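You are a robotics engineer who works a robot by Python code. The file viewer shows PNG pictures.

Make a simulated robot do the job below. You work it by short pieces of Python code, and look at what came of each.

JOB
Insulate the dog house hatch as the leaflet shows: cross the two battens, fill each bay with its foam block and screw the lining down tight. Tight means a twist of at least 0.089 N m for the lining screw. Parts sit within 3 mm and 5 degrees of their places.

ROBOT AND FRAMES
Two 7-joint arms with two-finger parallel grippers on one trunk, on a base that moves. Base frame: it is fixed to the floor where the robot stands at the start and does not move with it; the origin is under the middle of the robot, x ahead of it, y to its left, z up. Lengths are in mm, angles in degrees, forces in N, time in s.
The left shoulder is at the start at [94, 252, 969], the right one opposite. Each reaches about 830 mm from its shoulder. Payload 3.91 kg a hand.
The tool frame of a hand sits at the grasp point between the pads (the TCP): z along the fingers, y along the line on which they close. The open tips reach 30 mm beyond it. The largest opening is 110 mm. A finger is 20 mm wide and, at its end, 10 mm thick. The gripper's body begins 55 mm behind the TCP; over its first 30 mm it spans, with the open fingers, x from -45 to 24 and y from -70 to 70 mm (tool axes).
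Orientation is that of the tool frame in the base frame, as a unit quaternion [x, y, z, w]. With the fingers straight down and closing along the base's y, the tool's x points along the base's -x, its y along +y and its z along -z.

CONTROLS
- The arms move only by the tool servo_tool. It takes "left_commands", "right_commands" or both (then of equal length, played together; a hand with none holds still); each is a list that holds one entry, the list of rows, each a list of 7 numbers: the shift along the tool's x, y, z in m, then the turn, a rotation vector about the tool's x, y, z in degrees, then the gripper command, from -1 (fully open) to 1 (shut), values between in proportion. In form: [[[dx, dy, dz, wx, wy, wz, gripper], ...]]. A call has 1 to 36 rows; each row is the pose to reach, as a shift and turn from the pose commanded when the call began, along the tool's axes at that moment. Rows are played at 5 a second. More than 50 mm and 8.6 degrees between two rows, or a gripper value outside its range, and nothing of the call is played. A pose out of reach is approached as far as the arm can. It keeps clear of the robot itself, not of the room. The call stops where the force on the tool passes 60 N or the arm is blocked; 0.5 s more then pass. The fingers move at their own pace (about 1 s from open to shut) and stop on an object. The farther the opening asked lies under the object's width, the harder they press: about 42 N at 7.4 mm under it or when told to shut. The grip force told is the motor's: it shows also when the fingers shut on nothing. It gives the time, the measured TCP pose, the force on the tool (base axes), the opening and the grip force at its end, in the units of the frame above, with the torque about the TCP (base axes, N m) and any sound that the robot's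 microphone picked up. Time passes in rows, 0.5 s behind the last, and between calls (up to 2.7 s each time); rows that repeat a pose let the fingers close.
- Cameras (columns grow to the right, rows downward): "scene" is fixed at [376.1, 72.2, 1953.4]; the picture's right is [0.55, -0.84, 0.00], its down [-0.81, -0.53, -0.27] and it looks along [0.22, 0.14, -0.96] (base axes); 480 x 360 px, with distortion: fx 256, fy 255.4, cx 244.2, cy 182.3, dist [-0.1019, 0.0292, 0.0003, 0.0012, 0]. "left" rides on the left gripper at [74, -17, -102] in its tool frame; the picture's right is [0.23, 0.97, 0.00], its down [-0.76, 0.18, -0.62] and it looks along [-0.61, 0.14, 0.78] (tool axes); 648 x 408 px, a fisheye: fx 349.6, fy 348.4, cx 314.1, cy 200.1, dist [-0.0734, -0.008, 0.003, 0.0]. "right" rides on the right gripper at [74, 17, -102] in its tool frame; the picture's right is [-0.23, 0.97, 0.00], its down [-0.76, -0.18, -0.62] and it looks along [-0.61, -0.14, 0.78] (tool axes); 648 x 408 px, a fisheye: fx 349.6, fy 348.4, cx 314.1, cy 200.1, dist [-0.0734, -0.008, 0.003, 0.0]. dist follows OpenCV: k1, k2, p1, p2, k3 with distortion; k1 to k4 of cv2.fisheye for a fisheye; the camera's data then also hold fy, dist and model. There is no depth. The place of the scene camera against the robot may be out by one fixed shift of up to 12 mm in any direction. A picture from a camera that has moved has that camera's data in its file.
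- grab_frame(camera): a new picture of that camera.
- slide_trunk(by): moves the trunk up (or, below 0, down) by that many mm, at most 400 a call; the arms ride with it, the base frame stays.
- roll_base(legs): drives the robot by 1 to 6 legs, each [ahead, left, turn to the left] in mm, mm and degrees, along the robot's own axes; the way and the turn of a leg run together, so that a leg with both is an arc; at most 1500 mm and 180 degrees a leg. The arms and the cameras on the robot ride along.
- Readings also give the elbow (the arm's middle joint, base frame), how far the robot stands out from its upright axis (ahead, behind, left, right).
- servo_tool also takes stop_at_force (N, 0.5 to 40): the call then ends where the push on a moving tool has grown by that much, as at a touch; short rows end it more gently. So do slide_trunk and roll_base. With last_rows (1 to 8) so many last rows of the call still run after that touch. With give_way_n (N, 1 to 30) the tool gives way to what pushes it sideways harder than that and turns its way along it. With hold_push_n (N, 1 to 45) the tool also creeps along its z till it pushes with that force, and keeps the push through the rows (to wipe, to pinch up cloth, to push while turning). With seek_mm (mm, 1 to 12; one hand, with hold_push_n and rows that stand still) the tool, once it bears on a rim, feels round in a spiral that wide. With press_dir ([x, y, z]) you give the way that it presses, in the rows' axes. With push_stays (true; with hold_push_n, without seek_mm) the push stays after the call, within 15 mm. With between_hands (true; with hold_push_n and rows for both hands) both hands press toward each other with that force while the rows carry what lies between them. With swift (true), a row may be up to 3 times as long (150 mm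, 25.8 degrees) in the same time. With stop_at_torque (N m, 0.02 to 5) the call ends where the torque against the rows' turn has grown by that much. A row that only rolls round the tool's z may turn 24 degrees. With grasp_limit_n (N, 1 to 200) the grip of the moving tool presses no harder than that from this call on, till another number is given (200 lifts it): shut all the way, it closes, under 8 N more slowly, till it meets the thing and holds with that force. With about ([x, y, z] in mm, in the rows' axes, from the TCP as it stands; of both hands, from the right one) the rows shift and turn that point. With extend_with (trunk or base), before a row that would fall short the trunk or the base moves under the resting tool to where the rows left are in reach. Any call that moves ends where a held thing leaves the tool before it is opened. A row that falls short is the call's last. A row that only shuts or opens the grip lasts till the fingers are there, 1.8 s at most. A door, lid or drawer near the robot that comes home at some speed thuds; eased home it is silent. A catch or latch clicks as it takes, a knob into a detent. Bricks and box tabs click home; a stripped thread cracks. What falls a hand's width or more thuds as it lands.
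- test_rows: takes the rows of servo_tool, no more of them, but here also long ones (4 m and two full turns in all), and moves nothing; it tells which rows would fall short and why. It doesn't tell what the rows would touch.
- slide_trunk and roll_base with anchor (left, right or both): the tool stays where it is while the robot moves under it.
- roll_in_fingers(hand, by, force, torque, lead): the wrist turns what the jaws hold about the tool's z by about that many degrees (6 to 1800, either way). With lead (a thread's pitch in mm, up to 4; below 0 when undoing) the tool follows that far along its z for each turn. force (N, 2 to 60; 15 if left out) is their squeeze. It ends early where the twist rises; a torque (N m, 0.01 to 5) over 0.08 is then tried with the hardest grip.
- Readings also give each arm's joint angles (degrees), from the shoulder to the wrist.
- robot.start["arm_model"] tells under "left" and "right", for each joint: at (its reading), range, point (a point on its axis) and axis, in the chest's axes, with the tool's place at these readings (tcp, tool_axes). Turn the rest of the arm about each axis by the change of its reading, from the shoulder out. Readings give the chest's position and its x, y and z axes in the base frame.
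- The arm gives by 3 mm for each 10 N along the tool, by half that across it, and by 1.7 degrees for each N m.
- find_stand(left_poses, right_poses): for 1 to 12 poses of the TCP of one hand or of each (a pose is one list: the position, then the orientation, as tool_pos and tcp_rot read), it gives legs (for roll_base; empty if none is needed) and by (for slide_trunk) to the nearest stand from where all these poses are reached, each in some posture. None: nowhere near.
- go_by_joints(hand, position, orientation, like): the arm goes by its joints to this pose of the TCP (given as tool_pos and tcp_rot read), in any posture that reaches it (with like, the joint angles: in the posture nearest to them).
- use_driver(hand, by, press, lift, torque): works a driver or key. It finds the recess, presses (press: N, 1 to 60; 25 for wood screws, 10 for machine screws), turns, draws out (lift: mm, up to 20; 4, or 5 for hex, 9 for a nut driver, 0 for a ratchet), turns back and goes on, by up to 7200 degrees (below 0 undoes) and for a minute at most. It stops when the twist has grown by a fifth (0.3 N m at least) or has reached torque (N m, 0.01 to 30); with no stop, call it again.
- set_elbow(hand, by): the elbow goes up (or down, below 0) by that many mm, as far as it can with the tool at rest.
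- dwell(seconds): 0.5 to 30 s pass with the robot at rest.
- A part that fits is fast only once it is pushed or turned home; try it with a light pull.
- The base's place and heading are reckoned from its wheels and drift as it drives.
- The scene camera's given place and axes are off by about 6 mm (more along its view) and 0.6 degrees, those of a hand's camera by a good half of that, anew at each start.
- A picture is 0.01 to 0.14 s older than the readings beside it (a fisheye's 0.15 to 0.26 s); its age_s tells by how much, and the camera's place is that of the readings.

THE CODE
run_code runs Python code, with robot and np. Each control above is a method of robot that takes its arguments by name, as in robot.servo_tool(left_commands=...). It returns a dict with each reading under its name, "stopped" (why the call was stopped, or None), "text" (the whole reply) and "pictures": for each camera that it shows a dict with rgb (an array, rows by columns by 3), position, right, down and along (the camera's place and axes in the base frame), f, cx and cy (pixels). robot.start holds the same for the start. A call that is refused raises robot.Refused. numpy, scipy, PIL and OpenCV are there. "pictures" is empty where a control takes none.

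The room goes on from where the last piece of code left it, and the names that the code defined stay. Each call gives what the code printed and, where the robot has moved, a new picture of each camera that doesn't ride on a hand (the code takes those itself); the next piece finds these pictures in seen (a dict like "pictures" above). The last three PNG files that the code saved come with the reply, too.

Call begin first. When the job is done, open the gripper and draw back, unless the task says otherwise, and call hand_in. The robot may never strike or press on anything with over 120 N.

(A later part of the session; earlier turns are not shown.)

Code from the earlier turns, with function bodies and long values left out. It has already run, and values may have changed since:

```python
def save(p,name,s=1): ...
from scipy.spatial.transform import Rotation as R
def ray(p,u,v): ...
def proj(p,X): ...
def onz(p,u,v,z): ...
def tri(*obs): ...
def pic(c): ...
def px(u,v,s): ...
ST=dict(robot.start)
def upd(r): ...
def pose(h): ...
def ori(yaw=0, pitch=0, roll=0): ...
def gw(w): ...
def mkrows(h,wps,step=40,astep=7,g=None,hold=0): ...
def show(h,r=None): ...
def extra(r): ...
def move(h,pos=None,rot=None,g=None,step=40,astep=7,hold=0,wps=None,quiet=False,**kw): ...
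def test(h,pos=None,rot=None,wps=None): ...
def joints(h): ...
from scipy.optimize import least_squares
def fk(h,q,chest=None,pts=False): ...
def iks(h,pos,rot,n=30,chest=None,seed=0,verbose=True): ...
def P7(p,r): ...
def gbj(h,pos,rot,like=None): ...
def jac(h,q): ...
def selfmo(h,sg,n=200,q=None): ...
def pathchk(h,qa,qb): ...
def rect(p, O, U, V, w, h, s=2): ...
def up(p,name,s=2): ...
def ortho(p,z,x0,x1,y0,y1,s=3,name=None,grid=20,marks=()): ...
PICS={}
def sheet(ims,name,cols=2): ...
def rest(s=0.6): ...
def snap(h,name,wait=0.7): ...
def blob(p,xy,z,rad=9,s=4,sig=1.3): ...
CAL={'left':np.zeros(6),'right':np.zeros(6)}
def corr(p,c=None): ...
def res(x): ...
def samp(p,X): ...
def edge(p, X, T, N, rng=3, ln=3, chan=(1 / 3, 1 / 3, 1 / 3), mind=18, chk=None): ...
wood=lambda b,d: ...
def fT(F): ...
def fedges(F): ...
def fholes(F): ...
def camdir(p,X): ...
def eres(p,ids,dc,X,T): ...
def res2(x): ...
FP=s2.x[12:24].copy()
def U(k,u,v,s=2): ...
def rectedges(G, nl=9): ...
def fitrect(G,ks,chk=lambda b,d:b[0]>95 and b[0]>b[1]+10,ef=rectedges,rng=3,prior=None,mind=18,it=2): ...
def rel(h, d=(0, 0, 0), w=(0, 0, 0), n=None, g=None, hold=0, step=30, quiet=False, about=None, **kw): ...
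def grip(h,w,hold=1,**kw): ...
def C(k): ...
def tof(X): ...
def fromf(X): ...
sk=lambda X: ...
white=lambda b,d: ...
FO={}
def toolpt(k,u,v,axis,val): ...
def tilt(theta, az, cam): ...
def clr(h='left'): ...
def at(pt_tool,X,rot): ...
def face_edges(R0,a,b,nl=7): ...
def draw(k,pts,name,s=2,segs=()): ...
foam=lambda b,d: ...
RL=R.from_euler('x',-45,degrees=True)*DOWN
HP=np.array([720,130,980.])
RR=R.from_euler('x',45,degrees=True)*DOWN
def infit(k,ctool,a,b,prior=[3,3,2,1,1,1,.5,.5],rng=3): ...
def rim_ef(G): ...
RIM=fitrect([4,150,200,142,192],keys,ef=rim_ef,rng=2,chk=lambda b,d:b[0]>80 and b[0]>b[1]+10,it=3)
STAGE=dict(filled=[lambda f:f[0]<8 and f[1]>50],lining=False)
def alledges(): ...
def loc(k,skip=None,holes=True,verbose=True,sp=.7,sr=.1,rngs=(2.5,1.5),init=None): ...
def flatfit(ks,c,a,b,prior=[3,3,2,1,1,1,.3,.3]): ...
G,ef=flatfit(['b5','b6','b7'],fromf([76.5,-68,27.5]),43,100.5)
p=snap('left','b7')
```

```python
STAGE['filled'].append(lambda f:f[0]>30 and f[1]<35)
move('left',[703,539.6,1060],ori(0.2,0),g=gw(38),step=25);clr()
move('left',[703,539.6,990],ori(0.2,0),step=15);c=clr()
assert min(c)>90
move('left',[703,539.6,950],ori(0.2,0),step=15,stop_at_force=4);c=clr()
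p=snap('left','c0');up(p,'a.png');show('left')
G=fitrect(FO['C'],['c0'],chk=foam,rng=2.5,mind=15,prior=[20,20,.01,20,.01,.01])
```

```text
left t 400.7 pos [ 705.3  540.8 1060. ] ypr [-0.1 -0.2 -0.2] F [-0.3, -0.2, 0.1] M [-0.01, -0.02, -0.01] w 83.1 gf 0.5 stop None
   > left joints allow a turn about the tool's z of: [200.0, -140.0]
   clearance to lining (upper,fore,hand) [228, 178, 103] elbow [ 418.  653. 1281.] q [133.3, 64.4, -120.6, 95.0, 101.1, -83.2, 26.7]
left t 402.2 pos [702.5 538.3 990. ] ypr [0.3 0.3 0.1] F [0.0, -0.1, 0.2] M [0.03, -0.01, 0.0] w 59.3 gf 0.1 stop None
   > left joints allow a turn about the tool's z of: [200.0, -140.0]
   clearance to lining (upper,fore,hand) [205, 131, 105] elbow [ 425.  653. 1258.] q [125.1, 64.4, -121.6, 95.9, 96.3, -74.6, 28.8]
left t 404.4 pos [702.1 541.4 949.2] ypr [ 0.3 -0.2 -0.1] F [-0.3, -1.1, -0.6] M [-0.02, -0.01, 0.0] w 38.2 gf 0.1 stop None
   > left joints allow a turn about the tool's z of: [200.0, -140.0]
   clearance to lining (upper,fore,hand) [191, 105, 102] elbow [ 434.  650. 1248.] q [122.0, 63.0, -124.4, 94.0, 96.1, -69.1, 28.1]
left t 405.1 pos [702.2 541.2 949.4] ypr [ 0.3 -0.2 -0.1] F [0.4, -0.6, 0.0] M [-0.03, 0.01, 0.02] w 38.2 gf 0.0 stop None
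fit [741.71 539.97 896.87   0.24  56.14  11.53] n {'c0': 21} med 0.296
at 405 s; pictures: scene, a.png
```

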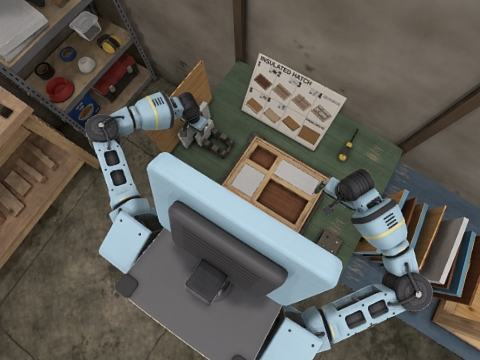

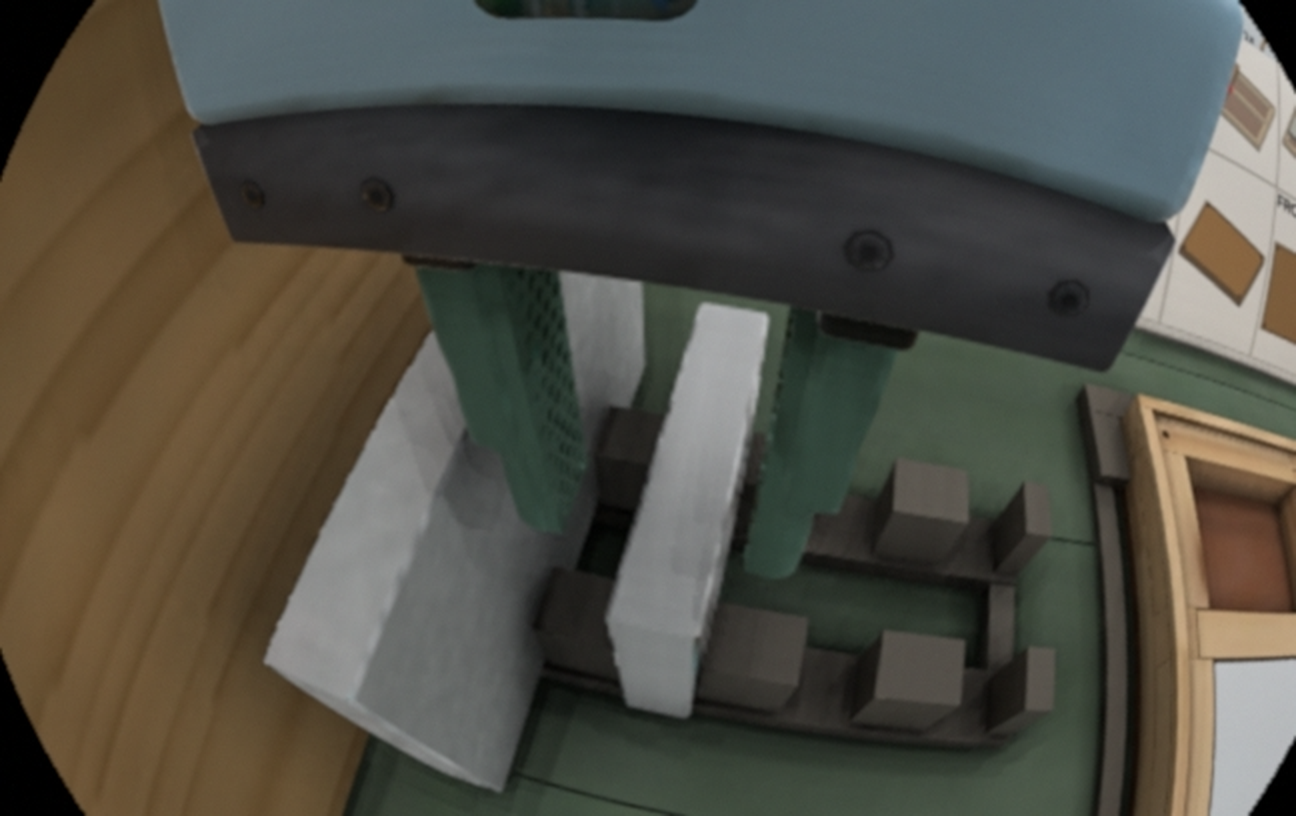

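```python
rel('left',(1,-1.2,-40),n=7,stop_at_force=4);clr()
grip('left',0,hold=3,grasp_limit_n=15)
rest();show('left');tpB,trB=pose('left')
cC=trB.inv().apply(np.array([740.3,539.7,897-43])-tpB);print('block centre in left tool',cC)
rel('left',(0,0,70),n=7,stop_at_force=6);clr()
move('left',[680,400,1040],ori(0,0),step=25,quiet=True);clr()
move('left',at(cC,HP,RL),RL,step=25,astep=5);clr()
move('right',at([0,0,32+60],HP+[3,0,0],RR),RR,step=25,astep=5);joints('right')
p=snap('right','b1');up(p,'a.png')
c,w=infit('b1',[3,0,81],55.5,43)
print('left sees block centre in right tool',pose('right')[1].inv().apply(pose('left')[0]+pose('left')[1].apply(cC)-pose('right')[0]))
```

```text
left t 407.1 pos [704.5 538.9 910.4] ypr [ 0.3 -0.2 -0.1] F [0.3, 0.0, 0.4] M [-0.01, 0.0, -0.03] w 38.2 gf 0.0 stop None
   clearance to lining (upper,fore,hand) [173, 86, 104] elbow [ 445.  644. 1233.] q [116.5, 61.2, -124.4, 91.7, 94.7, -64.3, 28.3]
left t 409.0 pos [704.4 538.8 910.4] ypr [ 0.3 -0.2 -0.1] F [-0.3, -0.4, 0.1] M [0.0, 0.02, 0.01] w 22.4 gf 12.3 stop None
   > left_mean force: [0.03, -0.16, 0.18]
   > right_mean force: [0.15, 0.13, 0.09]
left t 409.6 pos [704.4 538.8 910.4] ypr [ 0.3 -0.2 -0.1] F [-0.7, -0.5, -0.2] M [-0.02, -0.01, -0.02] w 22.4 gf 12.4 stop None
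block centre in left tool [-36.13   0.8   56.25]
left t 412.8 pos [703.5 538.4 981.1] ypr [ 0.3 -0.2 -0.1] F [-0.2, -1.3, 0.1] M [-0.01, -0.03, 0.0] w 22.4 gf 12.4 stop None
   clearance to lining (upper,fore,hand) [199, 124, 104] elbow [ 428.  653. 1253.] q [123.3, 64.2, -120.3, 95.0, 96.3, -74.3, 28.2]
   clearance to lining (upper,fore,hand) [213, 200, 244] elbow [ 470.  617. 1290.] q [129.3, 53.8, -117.3, 109.5, 99.9, -77.8, 51.2]
left t 417.1 pos [ 685.2  169.3 1020.7] ypr [ -0.2   0.1 -44.7] F [-0.4, -0.6, -0.1] M [-0.01, -0.02, 0.03] w 22.4 gf 12.7 stop None
   > left joints allow a turn about the tool's z of: [230.0, -160.0]
   clearance to lining (upper,fore,hand) [146, 146, 345] elbow [ 531.  564. 1215.] q [106.8, 41.7, -101.8, 106.3, 114.7, -40.4, 49.7]
right t 419.6 pos [ 724.4   66.9 1045.3] ypr [ 0.1 -0.3 44.8] F [-0.1, -0.3, 1.2] M [-0.03, 0.0, 0.04] w 110.0 gf 0.0 stop None
   > right joints allow a turn about the tool's z of: [120.0, -220.0]
right [89.8, 36.0, -73.9, 97.2, 102.8, -60.1, 53.2] elbow [537.3, -314.2, 1145.7] chest [243.4, 112.4, 1224.5] trunk [-474.0, 41.0] base [228.1, 115.3, -0.1]
fit [722.31 125.26 988.09   0.28  -0.37   0.41   0.08  -0.19] n {'b1': 16} med 0.04000000000000001
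in tool [ 1.74  1.27 81.72] [-0.28  0.03 -0.56] [ 0.08 -0.19]
left sees block centre in right tool [ 3.14 -0.65 91.38]
at 420 s; pictures: scene, a.png
```

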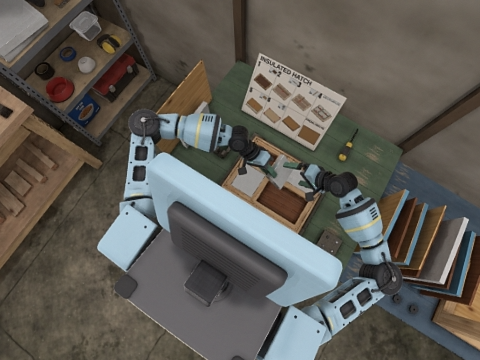

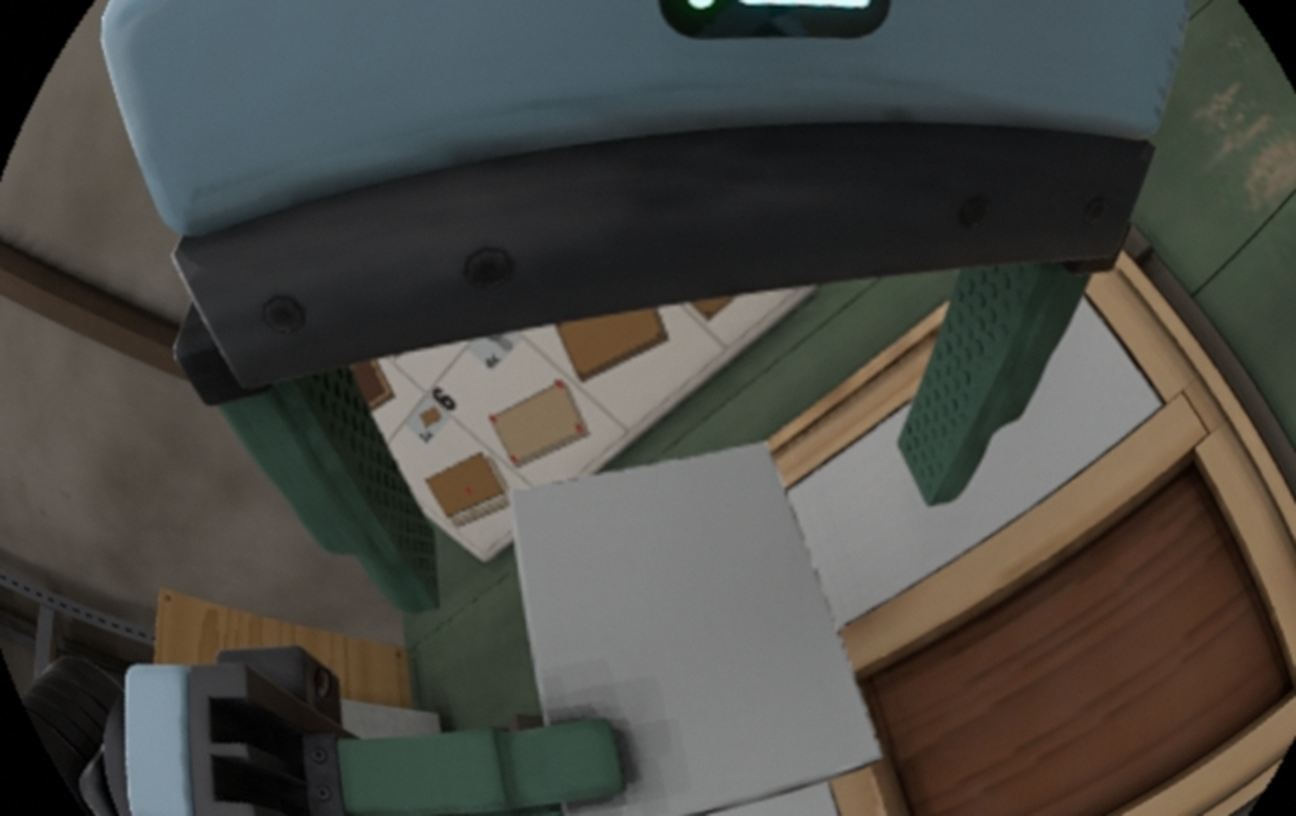

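```python
tp,tr=pose('right')
rel('right',tr.apply([0,0.6,62]),n=8,stop_at_force=3)
grip('right',0,hold=3,grasp_limit_n=15)
assert 80<ST['right_width']<90
cCr=pose('right')[1].inv().apply(pose('left')[0]+pose('left')[1].apply(cC)-pose('right')[0]);print(cCr)
grip('left',42,hold=2)
tp,tr=pose('left');rel('left',tr.apply([0,0,-70]),n=5);clr()
p=snap('right','b3');up(p,'a.png');p=snap('left','b4',0);up(p,'b.png');show('right')
c,w=infit('b3',[2,0,19.5],55.5,43)
```

```text
right t 423.3 pos [ 722.9  110.8 1001.1] ypr [ 0.1 -0.3 44.8] F [-0.4, 0.0, -0.3] M [0.03, -0.03, 0.02] w 110.0 gf 0.2 stop None
right t 425.8 pos [ 723.3  110.3 1001. ] ypr [ 0.1 -0.3 44.8] F [-0.3, -0.2, 1.4] M [0.04, -0.03, 0.03] w 85.5 gf 12.4 stop None
   > left_mean force: [0.11, -0.03, -0.04]
   > right_mean force: [0.09, -0.09, 0.12]
[ 2.19 -0.4  29.36]
left t 426.8 pos [ 684.7  169.8 1020.4] ypr [  0.4  -0.  -44.7] F [0.1, 0.2, -1.1] M [-0.02, -0.02, 0.03] w 42.4 gf 0.0 stop None
   > left_mean force: [0.3, 0.14, 0.12]
   > right_mean force: [0.27, -0.19, -0.27]
left t 428.3 pos [ 685.9  219.6 1068.2] ypr [ -0.1   0.  -44.7] F [-0.7, 0.0, 1.3] M [-0.01, 0.02, 0.02] w 42.4 gf 0.2 stop None
   clearance to lining (upper,fore,hand) [153, 153, 313] elbow [ 501.  598. 1232.] q [111.0, 49.7, -98.2, 108.9, 120.4, -48.1, 46.2]
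right t 429.0 pos [ 723.3  110.3 1000.9] ypr [ 0.1 -0.3 44.8] F [0.3, -0.6, -0.4] M [-0.01, -0.01, 0.01] w 85.5 gf 12.7 stop None
fit [723.45 124.15 987.27   0.07  -0.98  -0.45  -0.24   0.25] n {'b3': 14} med 0.08000000000000002
in tool [-0.26  0.24 19.43] [-0.07 -1.01 -0.37] [-0.24  0.25]
at 429 s; pictures: scene, a.png, b.png
```

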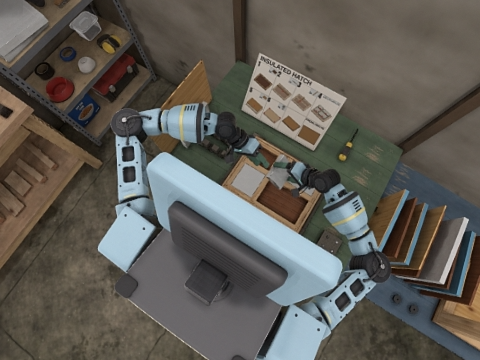

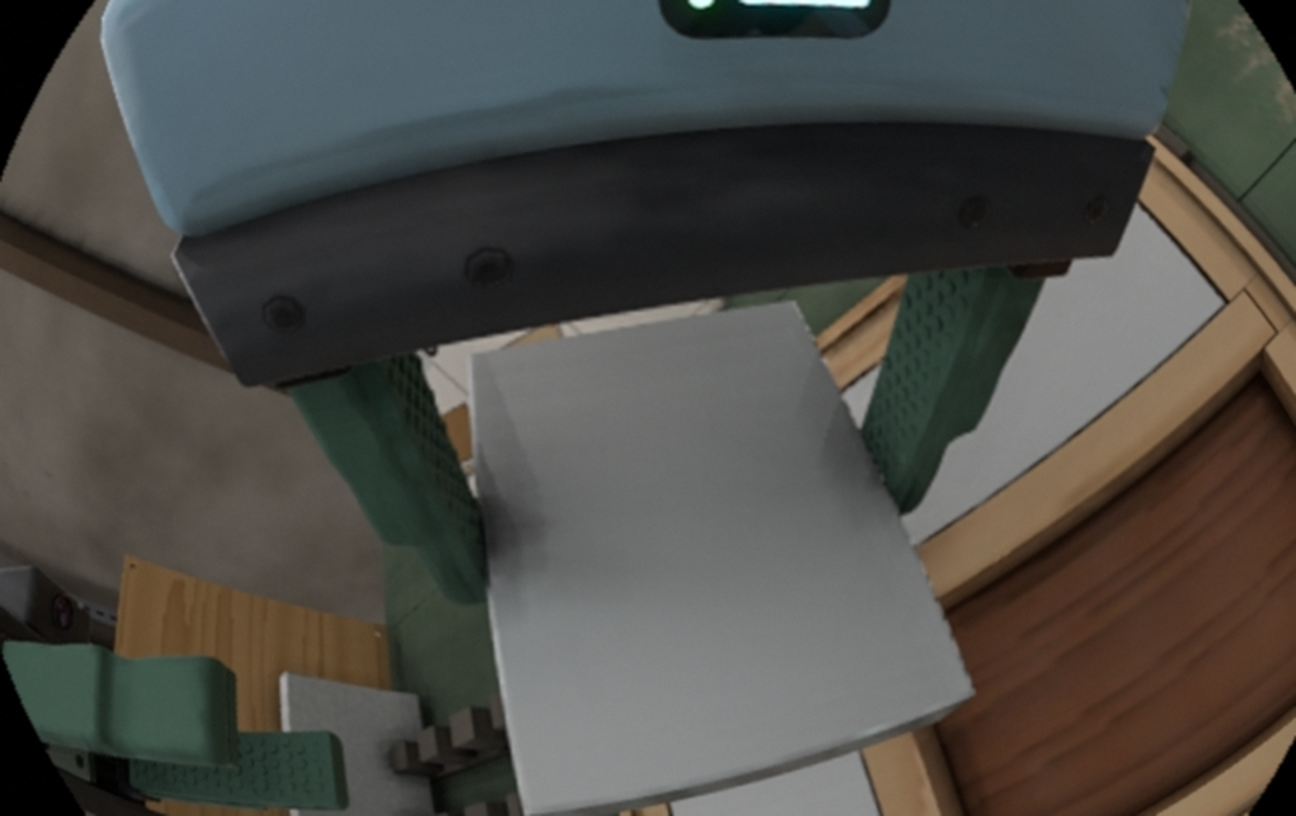

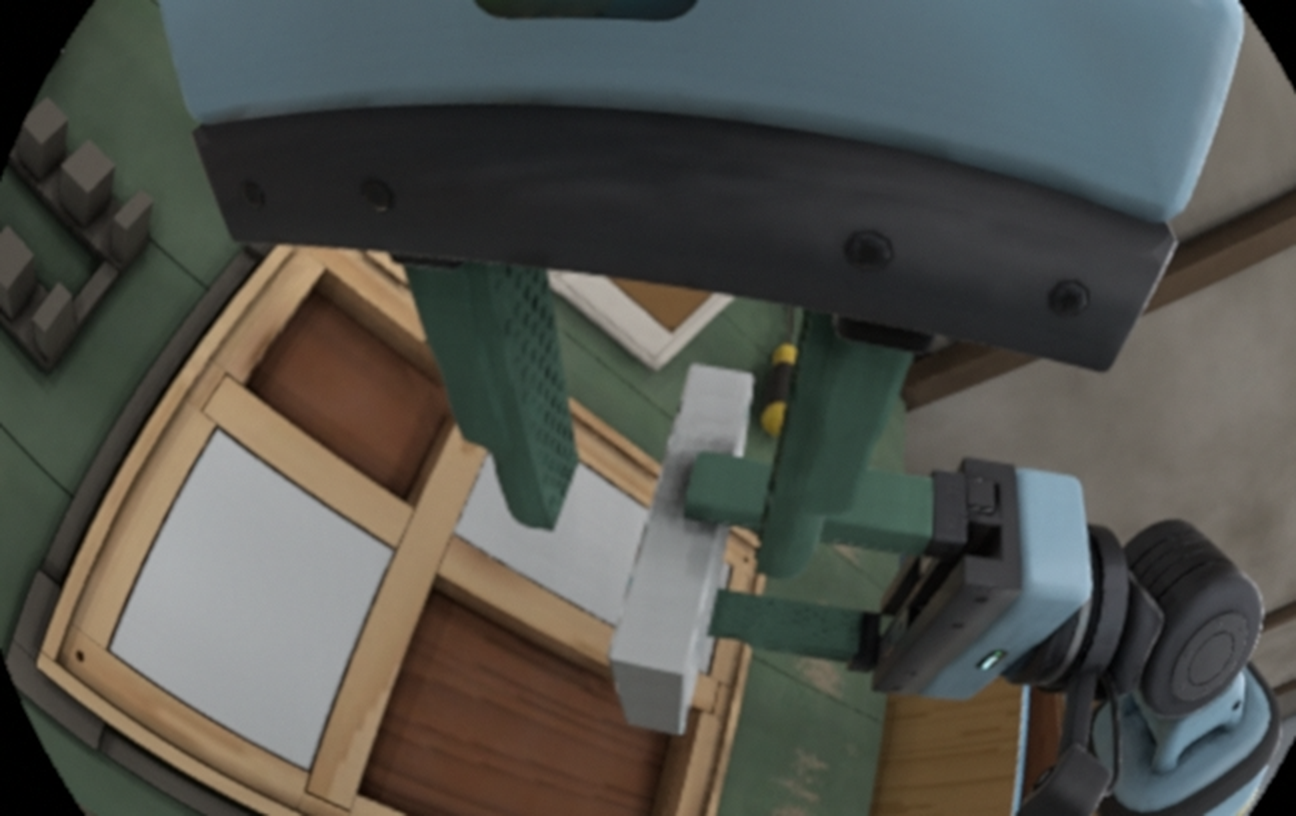

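```python
move('left',[660,320,1200],ori(0,10),g=gw(110),quiet=True);clr()
move('right',[700,60,1000],ori(90,0),step=25,astep=5,quiet=True)
r=upd(robot.roll_base(legs=[[15,160,0]]));show('right');joints('right');clr();extra(r)
p=snap('right','r0');p=snap('left','r1',0)
ortho(C('r1'),835,560,900,-90,360,2.5,'a.png',marks=[fromf([a*150,b*200,0]) for a in(1,-1) for b in(1,-1)]);ortho(C('r0'),835,560,900,-90,360,2.5,'b.png',marks=[fromf([a*150,b*200,0]) for a in(1,-1) for b in(1,-1)])
```

```text
clearance to lining (upper,fore,hand) [284, 285, 341] elbow [ 469.  585. 1362.] q [141.7, 46.5, -104.0, 113.6, 107.9, -87.7, 64.8]
right t 437.4 pos [714.4 220.3 999.9] ypr [89.7 -0.2 -0. ] F [0.8, 0.5, 0.7] M [0.0, 0.01, 0.0] w 85.5 gf 12.0 stop None
right [103.4, 20.2, -91.1, 93.9, 86.9, -88.1, -16.1] elbow [599.0, -63.1, 1203.1] chest [258.6, 272.1, 1225.5] trunk [-474.0, 40.0] base [246.6, 270.4, -0.2]
   clearance to lining (upper,fore,hand) [261, 282, 195] elbow [ 480.  744. 1369.] q [144.6, 46.1, -106.6, 113.6, 109.3, -86.4, 64.3]
at 438 s; pictures: scene, a.png, b.png
```

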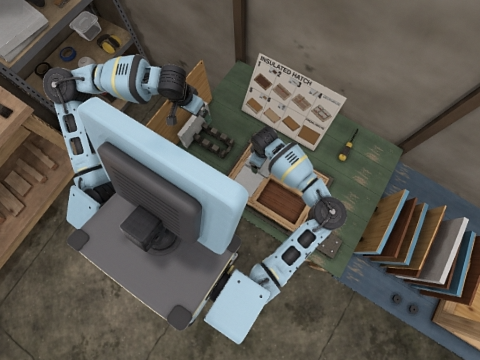

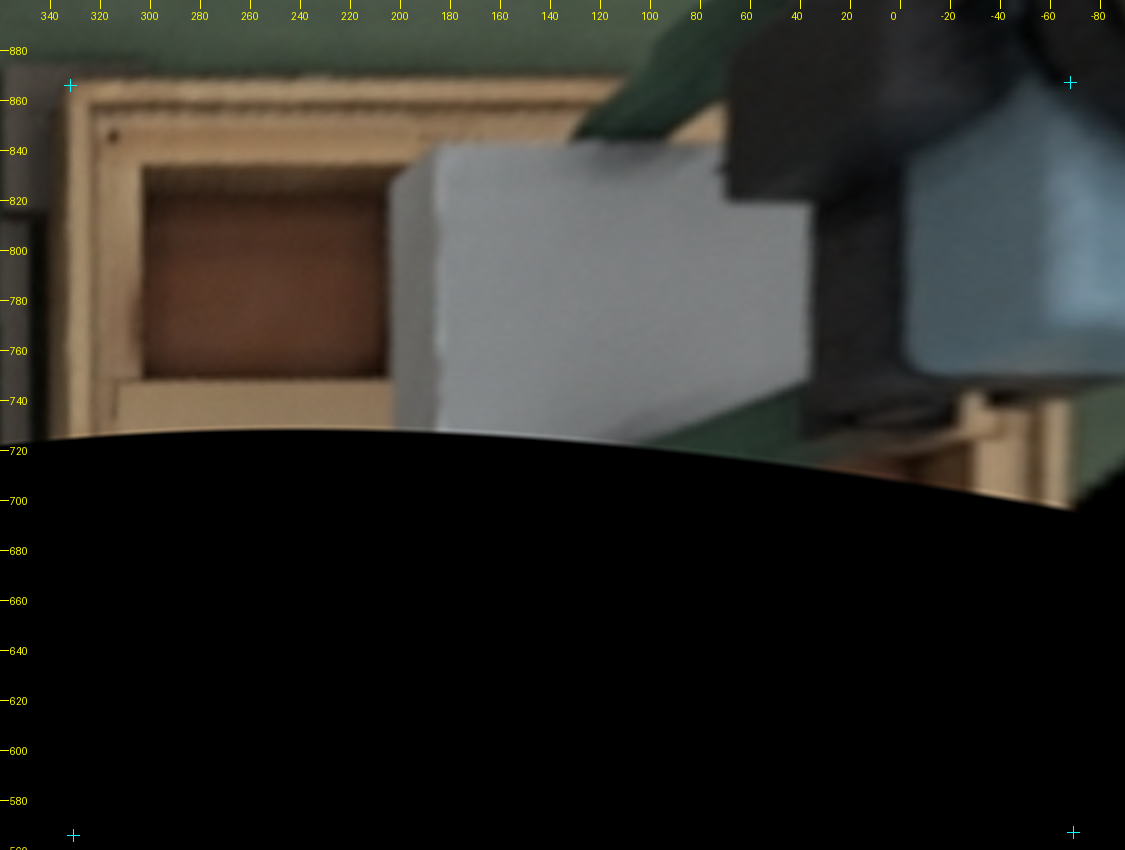

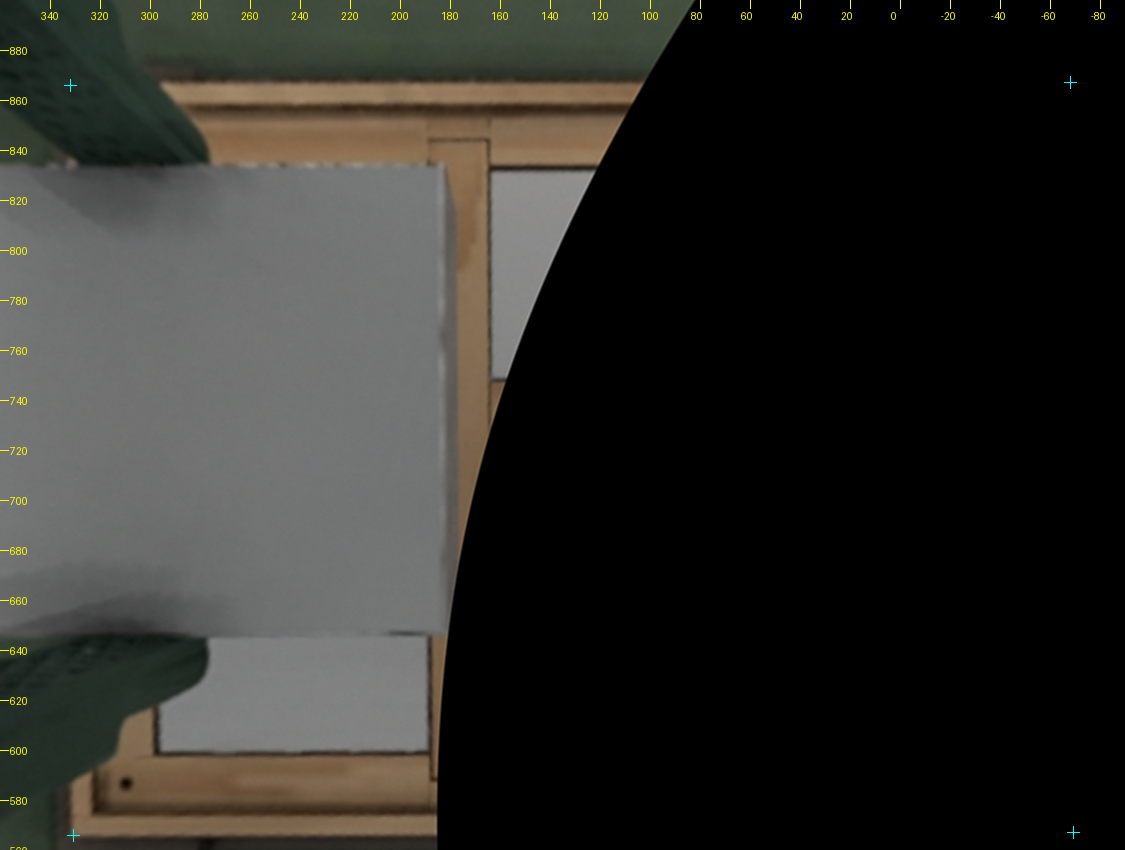

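```python
tg=fromf([76,113.5,0])
move('right',[tg[0],tg[1],930],ori(90.22,0),step=25,astep=5,quiet=True)
move('right',[tg[0],tg[1],877],ori(90.22,0),step=12);joints('right')
move('left',[740,400,1150],ori(-90,0),quiet=True);clr()
move('left',[775,390,1010],ori(-90,0),quiet=True);clr()
p=snap('left','c5');up(p,'a.png');p=snap('right','c6',0);show('right')
move('left',[730,400,1000],ori(-15,0),quiet=True);clr()
p=snap('left','c7');up(p,'b.png')
for k in('c5','c6','c7'): loc(k,skip=lambda X:tof(X)[0]>20 and 45<tof(X)[1]<185 and tof(X)[0]<135,sp=1.5,sr=.15)
G,ef=flatfit(['c5','c6','c7'],fromf([76,113.5,27.5]),43,55.5)
draw('c7',ef(G)[0],'b.png')
```

```text
right t 440.9 pos [791.4 244.8 877.2] ypr [89.9  0.2 -0.2] F [-0.9, 0.5, 0.5] M [0.0, 0.01, 0.0] w 85.5 gf 12.8 stop None
   > right joints allow a turn about the tool's z of: [210.0, -130.0]
right [92.3, 6.7, -95.3, 61.2, 81.0, -77.3, -33.6] elbow [596.9, 13.2, 1138.0] chest [257.4, 271.7, 1227.1] trunk [-474.0, 40.0] base [246.6, 270.9, -0.2]
   clearance to lining (upper,fore,hand) [211, 229, 250] elbow [ 567.  654. 1323.] q [126.1, 27.8, -98.2, 90.0, 107.7, -91.6, -29.2]
   clearance to lining (upper,fore,hand) [157, 159, 255] elbow [ 592.  632. 1254.] q [114.7, 23.8, -105.0, 84.3, 98.7, -79.0, -31.4]
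right t 445.8 pos [791.2 244.9 877.1] ypr [89.9  0.2 -0.2] F [0.0, -1.1, -0.1] M [0.0, -0.04, -0.02] w 85.5 gf 12.4 stop None
   clearance to lining (upper,fore,hand) [169, 164, 243] elbow [ 580.  658. 1271.] q [117.6, 28.3, -110.7, 96.8, 98.4, -73.7, 50.7]
c5 fix [-0.2  -2.07 -0.17  0.05  0.1  -0.06] n 30 2 med 0.14
c6 fix [ 1.09  0.38  0.43  0.01 -0.27 -0.42] n 24 1 med 0.1
c7 fix [ 0.61  1.11 -0.26 -0.01  0.09 -0.07] n 22 1 med 0.13
fit [790.9  242.53 859.26   0.34   0.33   0.32  -0.02   0.73] n {'c5': 21, 'c6': 20, 'c7': 10} med 0.328
centre [ 74.93 111.15  29.21] tilt x,y, yaw [0.34 0.33 0.32] [-0.02  0.73]
at 449 s; pictures: scene, a.png, b.png
```

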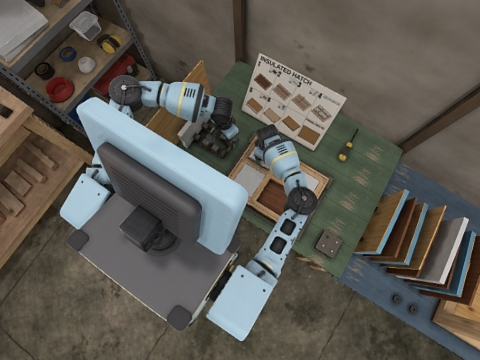

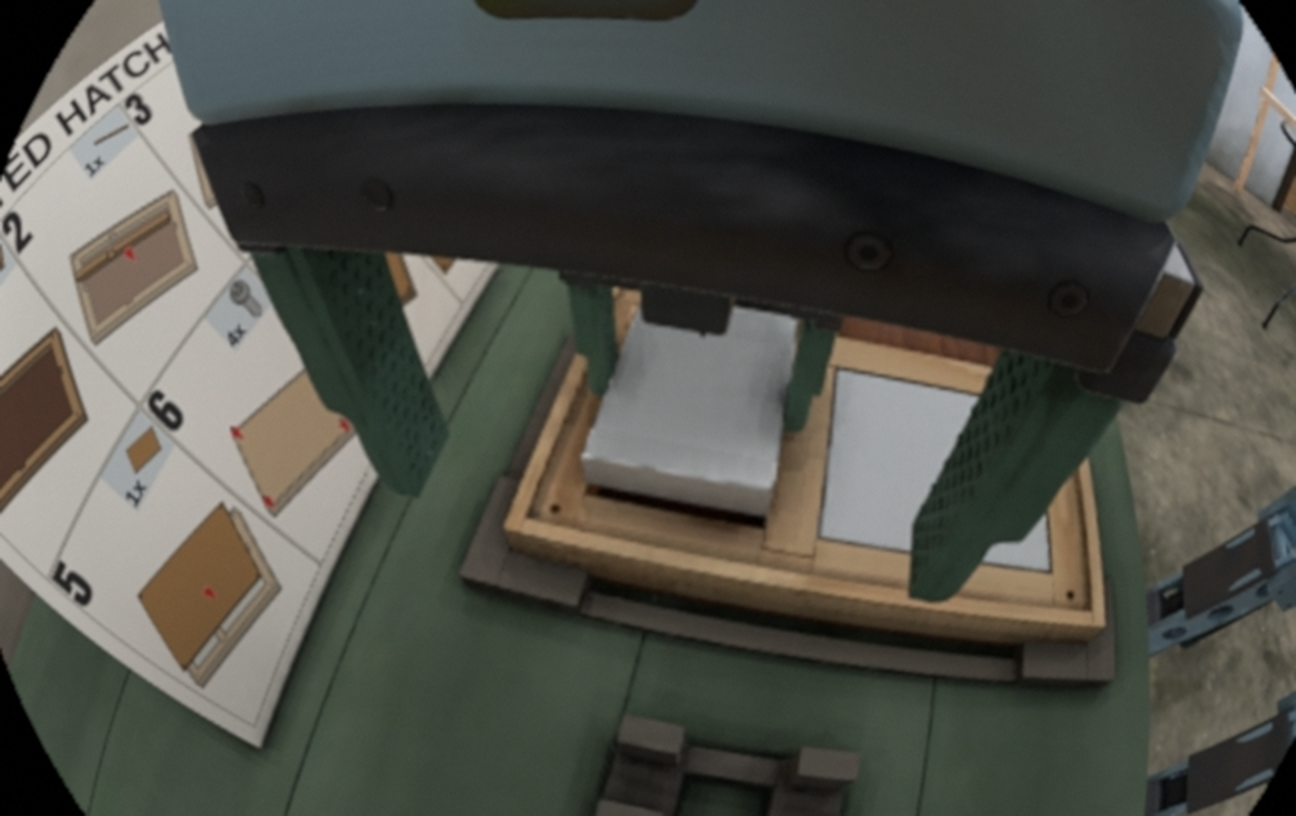

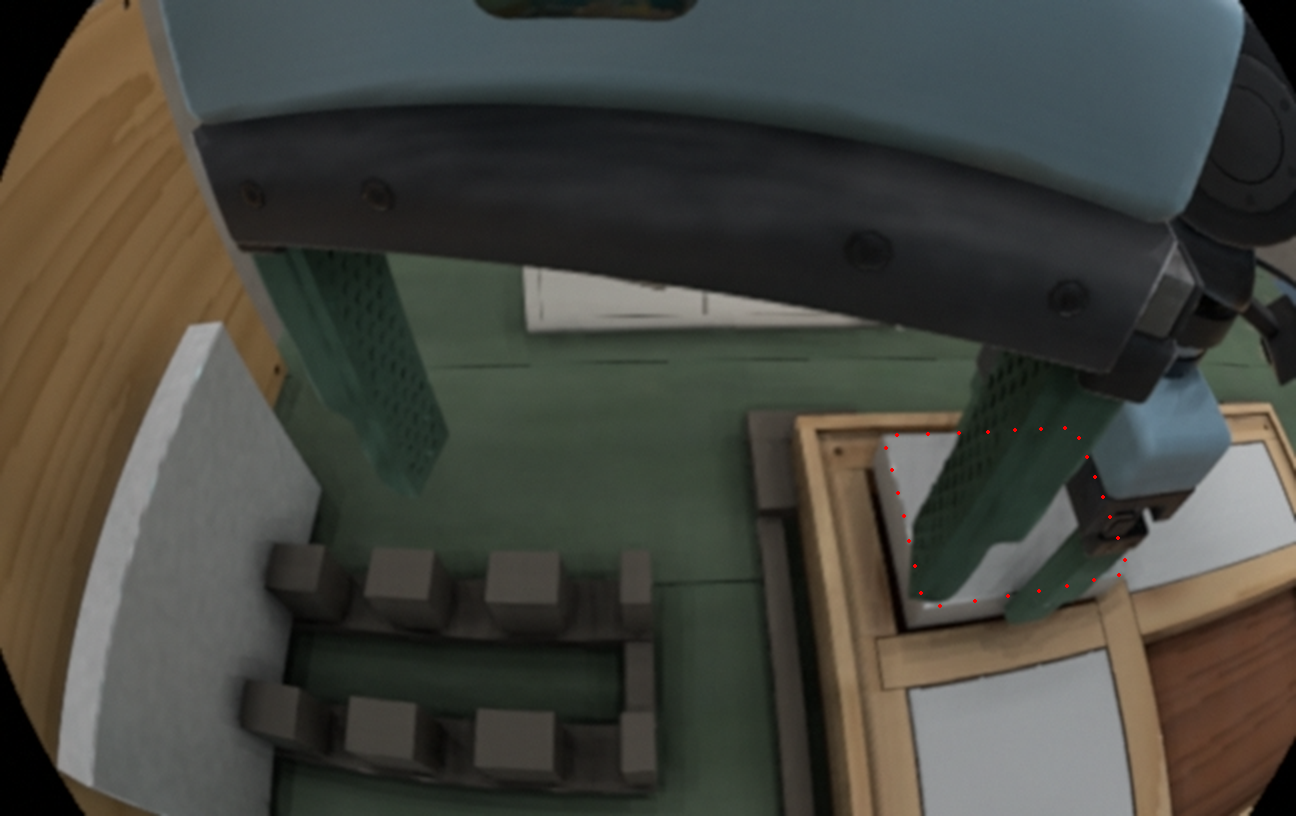

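```python
def reloc(ks,skip=None,rngs=(4,2,1.5)):
    global FP
    for k in ks: PICS[k]['fix']=np.zeros(6)
    F0=FP.copy();x=np.zeros(4+6*len(ks))
    for rg in rngs:
        X,T,N,Ln=alledges();E={}
        for k in ks:
            p=C(k);o=[(i,edge(p,X[i],T[i],N[i],rg,Ln[i],chk=lambda b,d:b[0]>70 and b[0]>b[1]+8)) for i in range(len(X)) if not(skip and skip(X[i]))]
            o=[(i,e) for i,e in o if e is not None];E[k]=(np.array([i for i,e in o],int),camdir(p,np.array([e for i,e in o]).reshape(-1,3)))
        o0,r0=fT(FP);Xf=r0.inv().apply(X-o0);Tf=r0.inv().apply(T)
        def f(x):
            o,r=fT(F0[:4]+x[:4]);X=o+r.apply(Xf);T=r.apply(Tf);v=x[4:].reshape(-1,6)
            return np.concatenate([eres(corr(PICS[k],CAL[PICS[k]['hand']]+v[n]),*E[k],X,T)/.25 for n,k in enumerate(ks)]+[(v[:,:3]/.55).ravel(),(v[:,3:]/.08).ravel(),x[:4]/[20,20,.5,2]])
        s=least_squares(f,x,loss='soft_l1');x=s.x;FP=F0.copy();FP[:4]+=x[:4]
        for n,k in enumerate(ks): PICS[k]['fix']=x[4+6*n:10+6*n]
    print('frame',FP[:4],'shift',x[:4],'n',[len(E[k][0]) for k in ks],'med',round(np.median(np.abs(s.fun))*.25,2));print(x[4:].reshape(-1,6))
FP0=FP.copy()
skC=lambda X:tof(X)[0]>20 and 45<tof(X)[1]<185 and tof(X)[0]<135
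reloc(['c5','c6','c7','r0','r1'],skip=skC)
G,ef=flatfit(['c5','c6','c7'],fromf([75,112,27.5]),43,55.5)
G,ef=flatfit(['c6'],fromf([75,112,27.5]),43,55.5)
draw('c6',np.r_[ef(G)[0],alledges()[0]],'b.png')
```

```text
frame [716.38 130.41 830.44   0.12] shift [-0.02 -0.69  0.39 -0.09] n [30, 24, 22, 18, 22] med 0.12
[[ 0.14 -1.16  0.09  0.05  0.04  0.02]
 [ 0.21 -0.15 -0.06 -0.04 -0.17 -0.35]
 [ 0.07  1.26 -0.09 -0.07  0.01 -0.01]
 [-0.1  -0.24  0.38  0.04 -0.   -0.  ]
 [-0.27 -0.2  -0.32  0.13 -0.16 -0.01]]
fit [791.26 241.72 859.5    0.38   0.27   0.4   -0.06   0.67] n {'c5': 21, 'c6': 20, 'c7': 10} med 0.30800000000000005
centre [ 75.11 111.15  29.06] tilt x,y, yaw [0.38 0.27 0.4 ] [-0.06  0.67]
fit [790.98 241.42 859.79   0.68  -0.17   0.41  -0.27   0.36] n {'c6': 20} med 0.024
centre [ 74.84 110.84  29.35] tilt x,y, yaw [ 0.68 -0.17  0.41] [-0.27  0.36]
at 449 s; pictures: b.png
```

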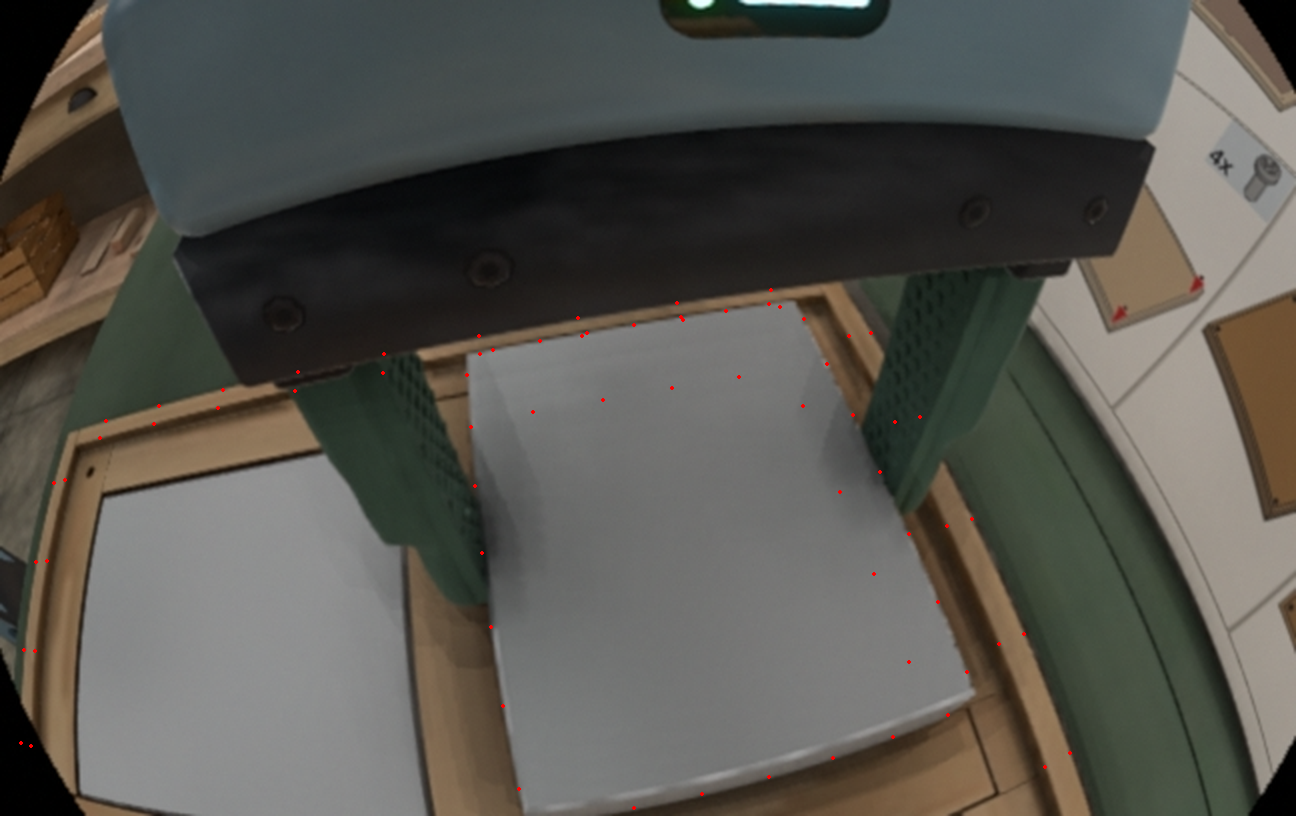

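```python
def boxfit(ks,c,R0,a,b,t=22,prior=[3,3,1.5,.6,.6,1],chk=None,rng=3,nl=7,mind=12):
    # c: centre of the top face; silhouette edges only
    chk=chk or (lambda b,d:b.min()>55 and abs(b[0]-b[2])<22 and (d[0]-d[2]>14 or d[1]-d[0]>6 or d.max()<45))
    def ef(G,cam):
        r=R.from_rotvec(np.radians(G[3:6]))*R0;cl=r.inv().apply(cam-G[:3]);E=[]
        for sg in(1,-1):
            z=-t if sg*cl[1]>b else 0
            for x in np.linspace(-a+7,a-7,nl): E.append(([x,sg*b,z],[1,0,0],[0,sg,0]))
            z=-t if sg*cl[0]>a else 0
            for y in np.linspace(-b+7,b-7,nl): E.append(([sg*a,y,z],[0,1,0],[sg,0,0]))
        X,T,N=[np.array([e[i] for e in E],float) for i in range(3)]
        return G[:3]+r.apply(X),r.apply(T),r.apply(N)
    G=np.r_[c,0,0,0];G0=G.copy();ps={k:C(k) for k in ks}
    for rg in(rng,2):
        E={}
        for k in ks:
            X,T,N=ef(G,ps[k]['position']);o=[]
            for i in range(len(X)):
                e=edge(ps[k],X[i],T[i],N[i],rg,4,chan=(0,0,1),chk=chk,mind=mind)
                if e is not None:o.append((i,e))
            if o:E[k]=(np.array([i for i,e in o]),camdir(ps[k],np.array([e for i,e in o])))
        def f(g): return np.concatenate([eres(ps[k],*E[k],*ef(g,ps[k]['position'])[:2])/.4 for k in E]+[(g-G0)/np.array(prior)])
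        s=least_squares(f,G,loss='soft_l1');G=s.x
    print('box centre',tof(G[:3]),'rot',G[3:],'n',{k:len(E[k][0]) for k in E},'med',round(np.median(np.abs(s.fun))*.4,2))
    return G,ef
Rf=R.from_euler('z',FP[3],degrees=True)
for ks in(['c5','c6','c7'],['c6'],['c5','c7']): G,ef=boxfit(ks,fromf([75,113,27.3]),Rf,43,55.5)
```

```text
box centre [ 75.12 112.03  28.67] rot [ 0.74 -0.    0.36] n {'c5': 19, 'c6': 24, 'c7': 15} med 0.28
box centre [ 74.94 112.82  28.29] rot [ 0.27 -0.24  0.4 ] n {'c6': 23} med 0.09
box centre [ 75.79 111.58  28.22] rot [ 0.42 -0.15  0.25] n {'c5': 20, 'c7': 15} med 0.15
at 449 s; pictures: none, as the robot has not moved
```

```python
rel('right',(0.7,1.1,0),w=(0,0,-0.3),hold=1)
rel('right',(0,0,-16),n=16,stop_at_force=2.5)
p=snap('left','c7');up(p,'a.png');show('right');print(ST['right_mean force']);p=snap('right','c6',0);up(p,'b.png')
```

```text
right t 449.8 pos [791.4 245.2 877.3] ypr [89.9  0.2 -0.2] F [0.1, -0.3, -0.1] M [0.02, 0.02, -0.04] w 85.5 gf 11.9 stop None
right t 453.3 pos [790.6 245.8 861.4] ypr [89.9  0.2  0. ] F [0.3, 0.7, -0.1] M [0.02, 0.0, 0.03] w 85.5 gf 12.4 stop None
right t 454.0 pos [790.6 245.8 861.6] ypr [89.9  0.2 -0.2] F [0.6, -0.4, 0.2] M [0.03, 0.01, -0.04] w 85.5 gf 12.4 stop None
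[-0.07, -0.05, -0.03]
at 454 s; pictures: scene, a.png, b.png
```

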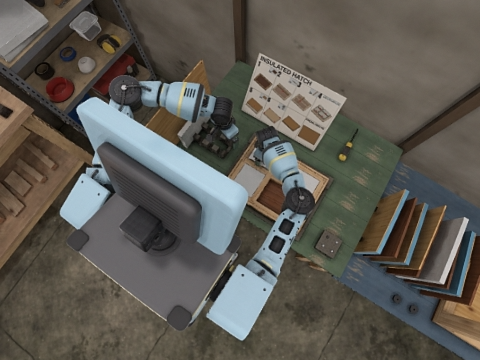

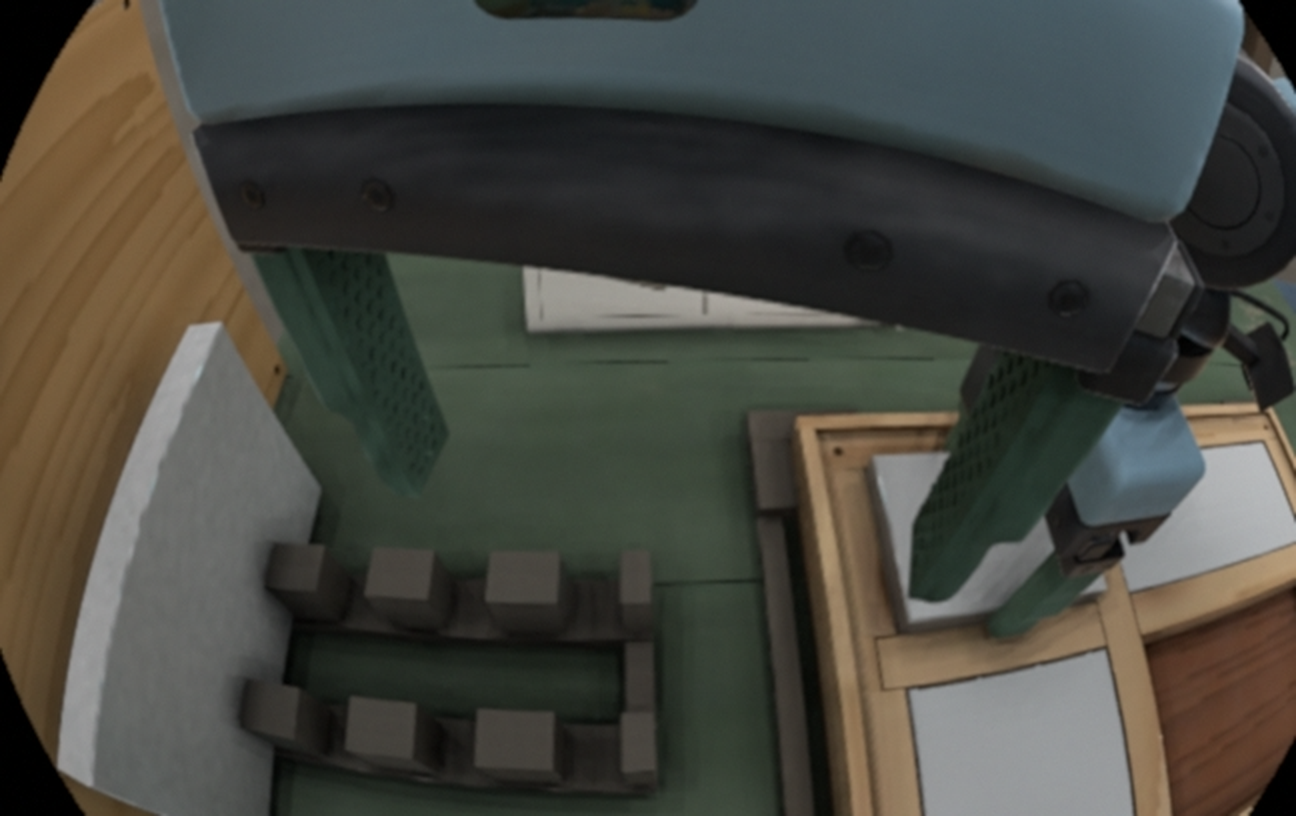

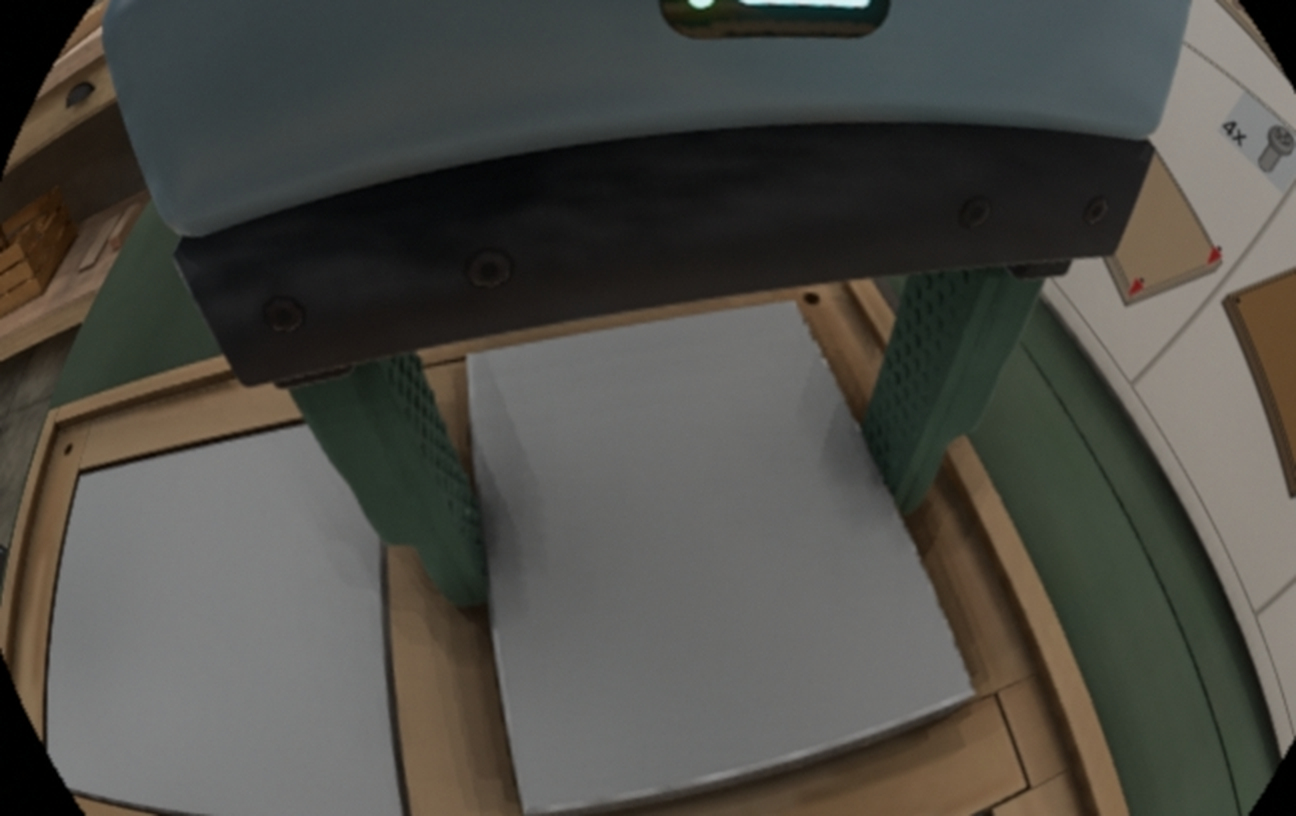

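```python
grip('right',96,hold=2)
rel('right',(0,0,70),n=4)
move('right',[700,120,1080],ori(60,0),g=gw(110),quiet=True)
p=snap('left','d0');up(p,'a.png');STAGE['filled'].append(lambda f:f[0]>30 and f[1]>50);loc('d0')
move('left',[680,500,1200],ori(0,0),quiet=True);clr()
move('left',[660,625,1200],ori(0,0),quiet=True);clr()
p=snap('left','d1');up(p,'b.png')
ortho(C('d0'),840,660,820,390,600,6,'c.png',10)
```

```text
right t 455.0 pos [790.6 245.8 861.6] ypr [89.4  0.1 -0.2] F [-0.3, 0.2, 0.6] M [0.05, -0.02, -0.01] w 96.6 gf 0.1 stop None
   > left_mean force: [0.16, 0.12, 0.03]
   > right_mean force: [-0.05, -0.07, -0.18]
right t 456.3 pos [792.1 246.1 930.2] ypr [89.4  0.2 -0.2] F [-0.7, 0.5, 0.1] M [-0.02, -0.01, 0.01] w 96.6 gf 0.1 stop None
d0 fix [ 0.05  1.27 -0.13 -0.05  0.01  0.01] n 29 1 med 0.13
   clearance to lining (upper,fore,hand) [248, 269, 179] elbow [ 493.  744. 1351.] q [139.3, 46.1, -102.7, 105.4, 114.6, -94.8, 58.1]
   clearance to lining (upper,fore,hand) [266, 271, 108] elbow [ 424.  810. 1318.] q [139.8, 63.4, -103.9, 106.4, 109.4, -101.9, 42.8]
at 462 s; pictures: scene, a.png, b.png, c.png
```

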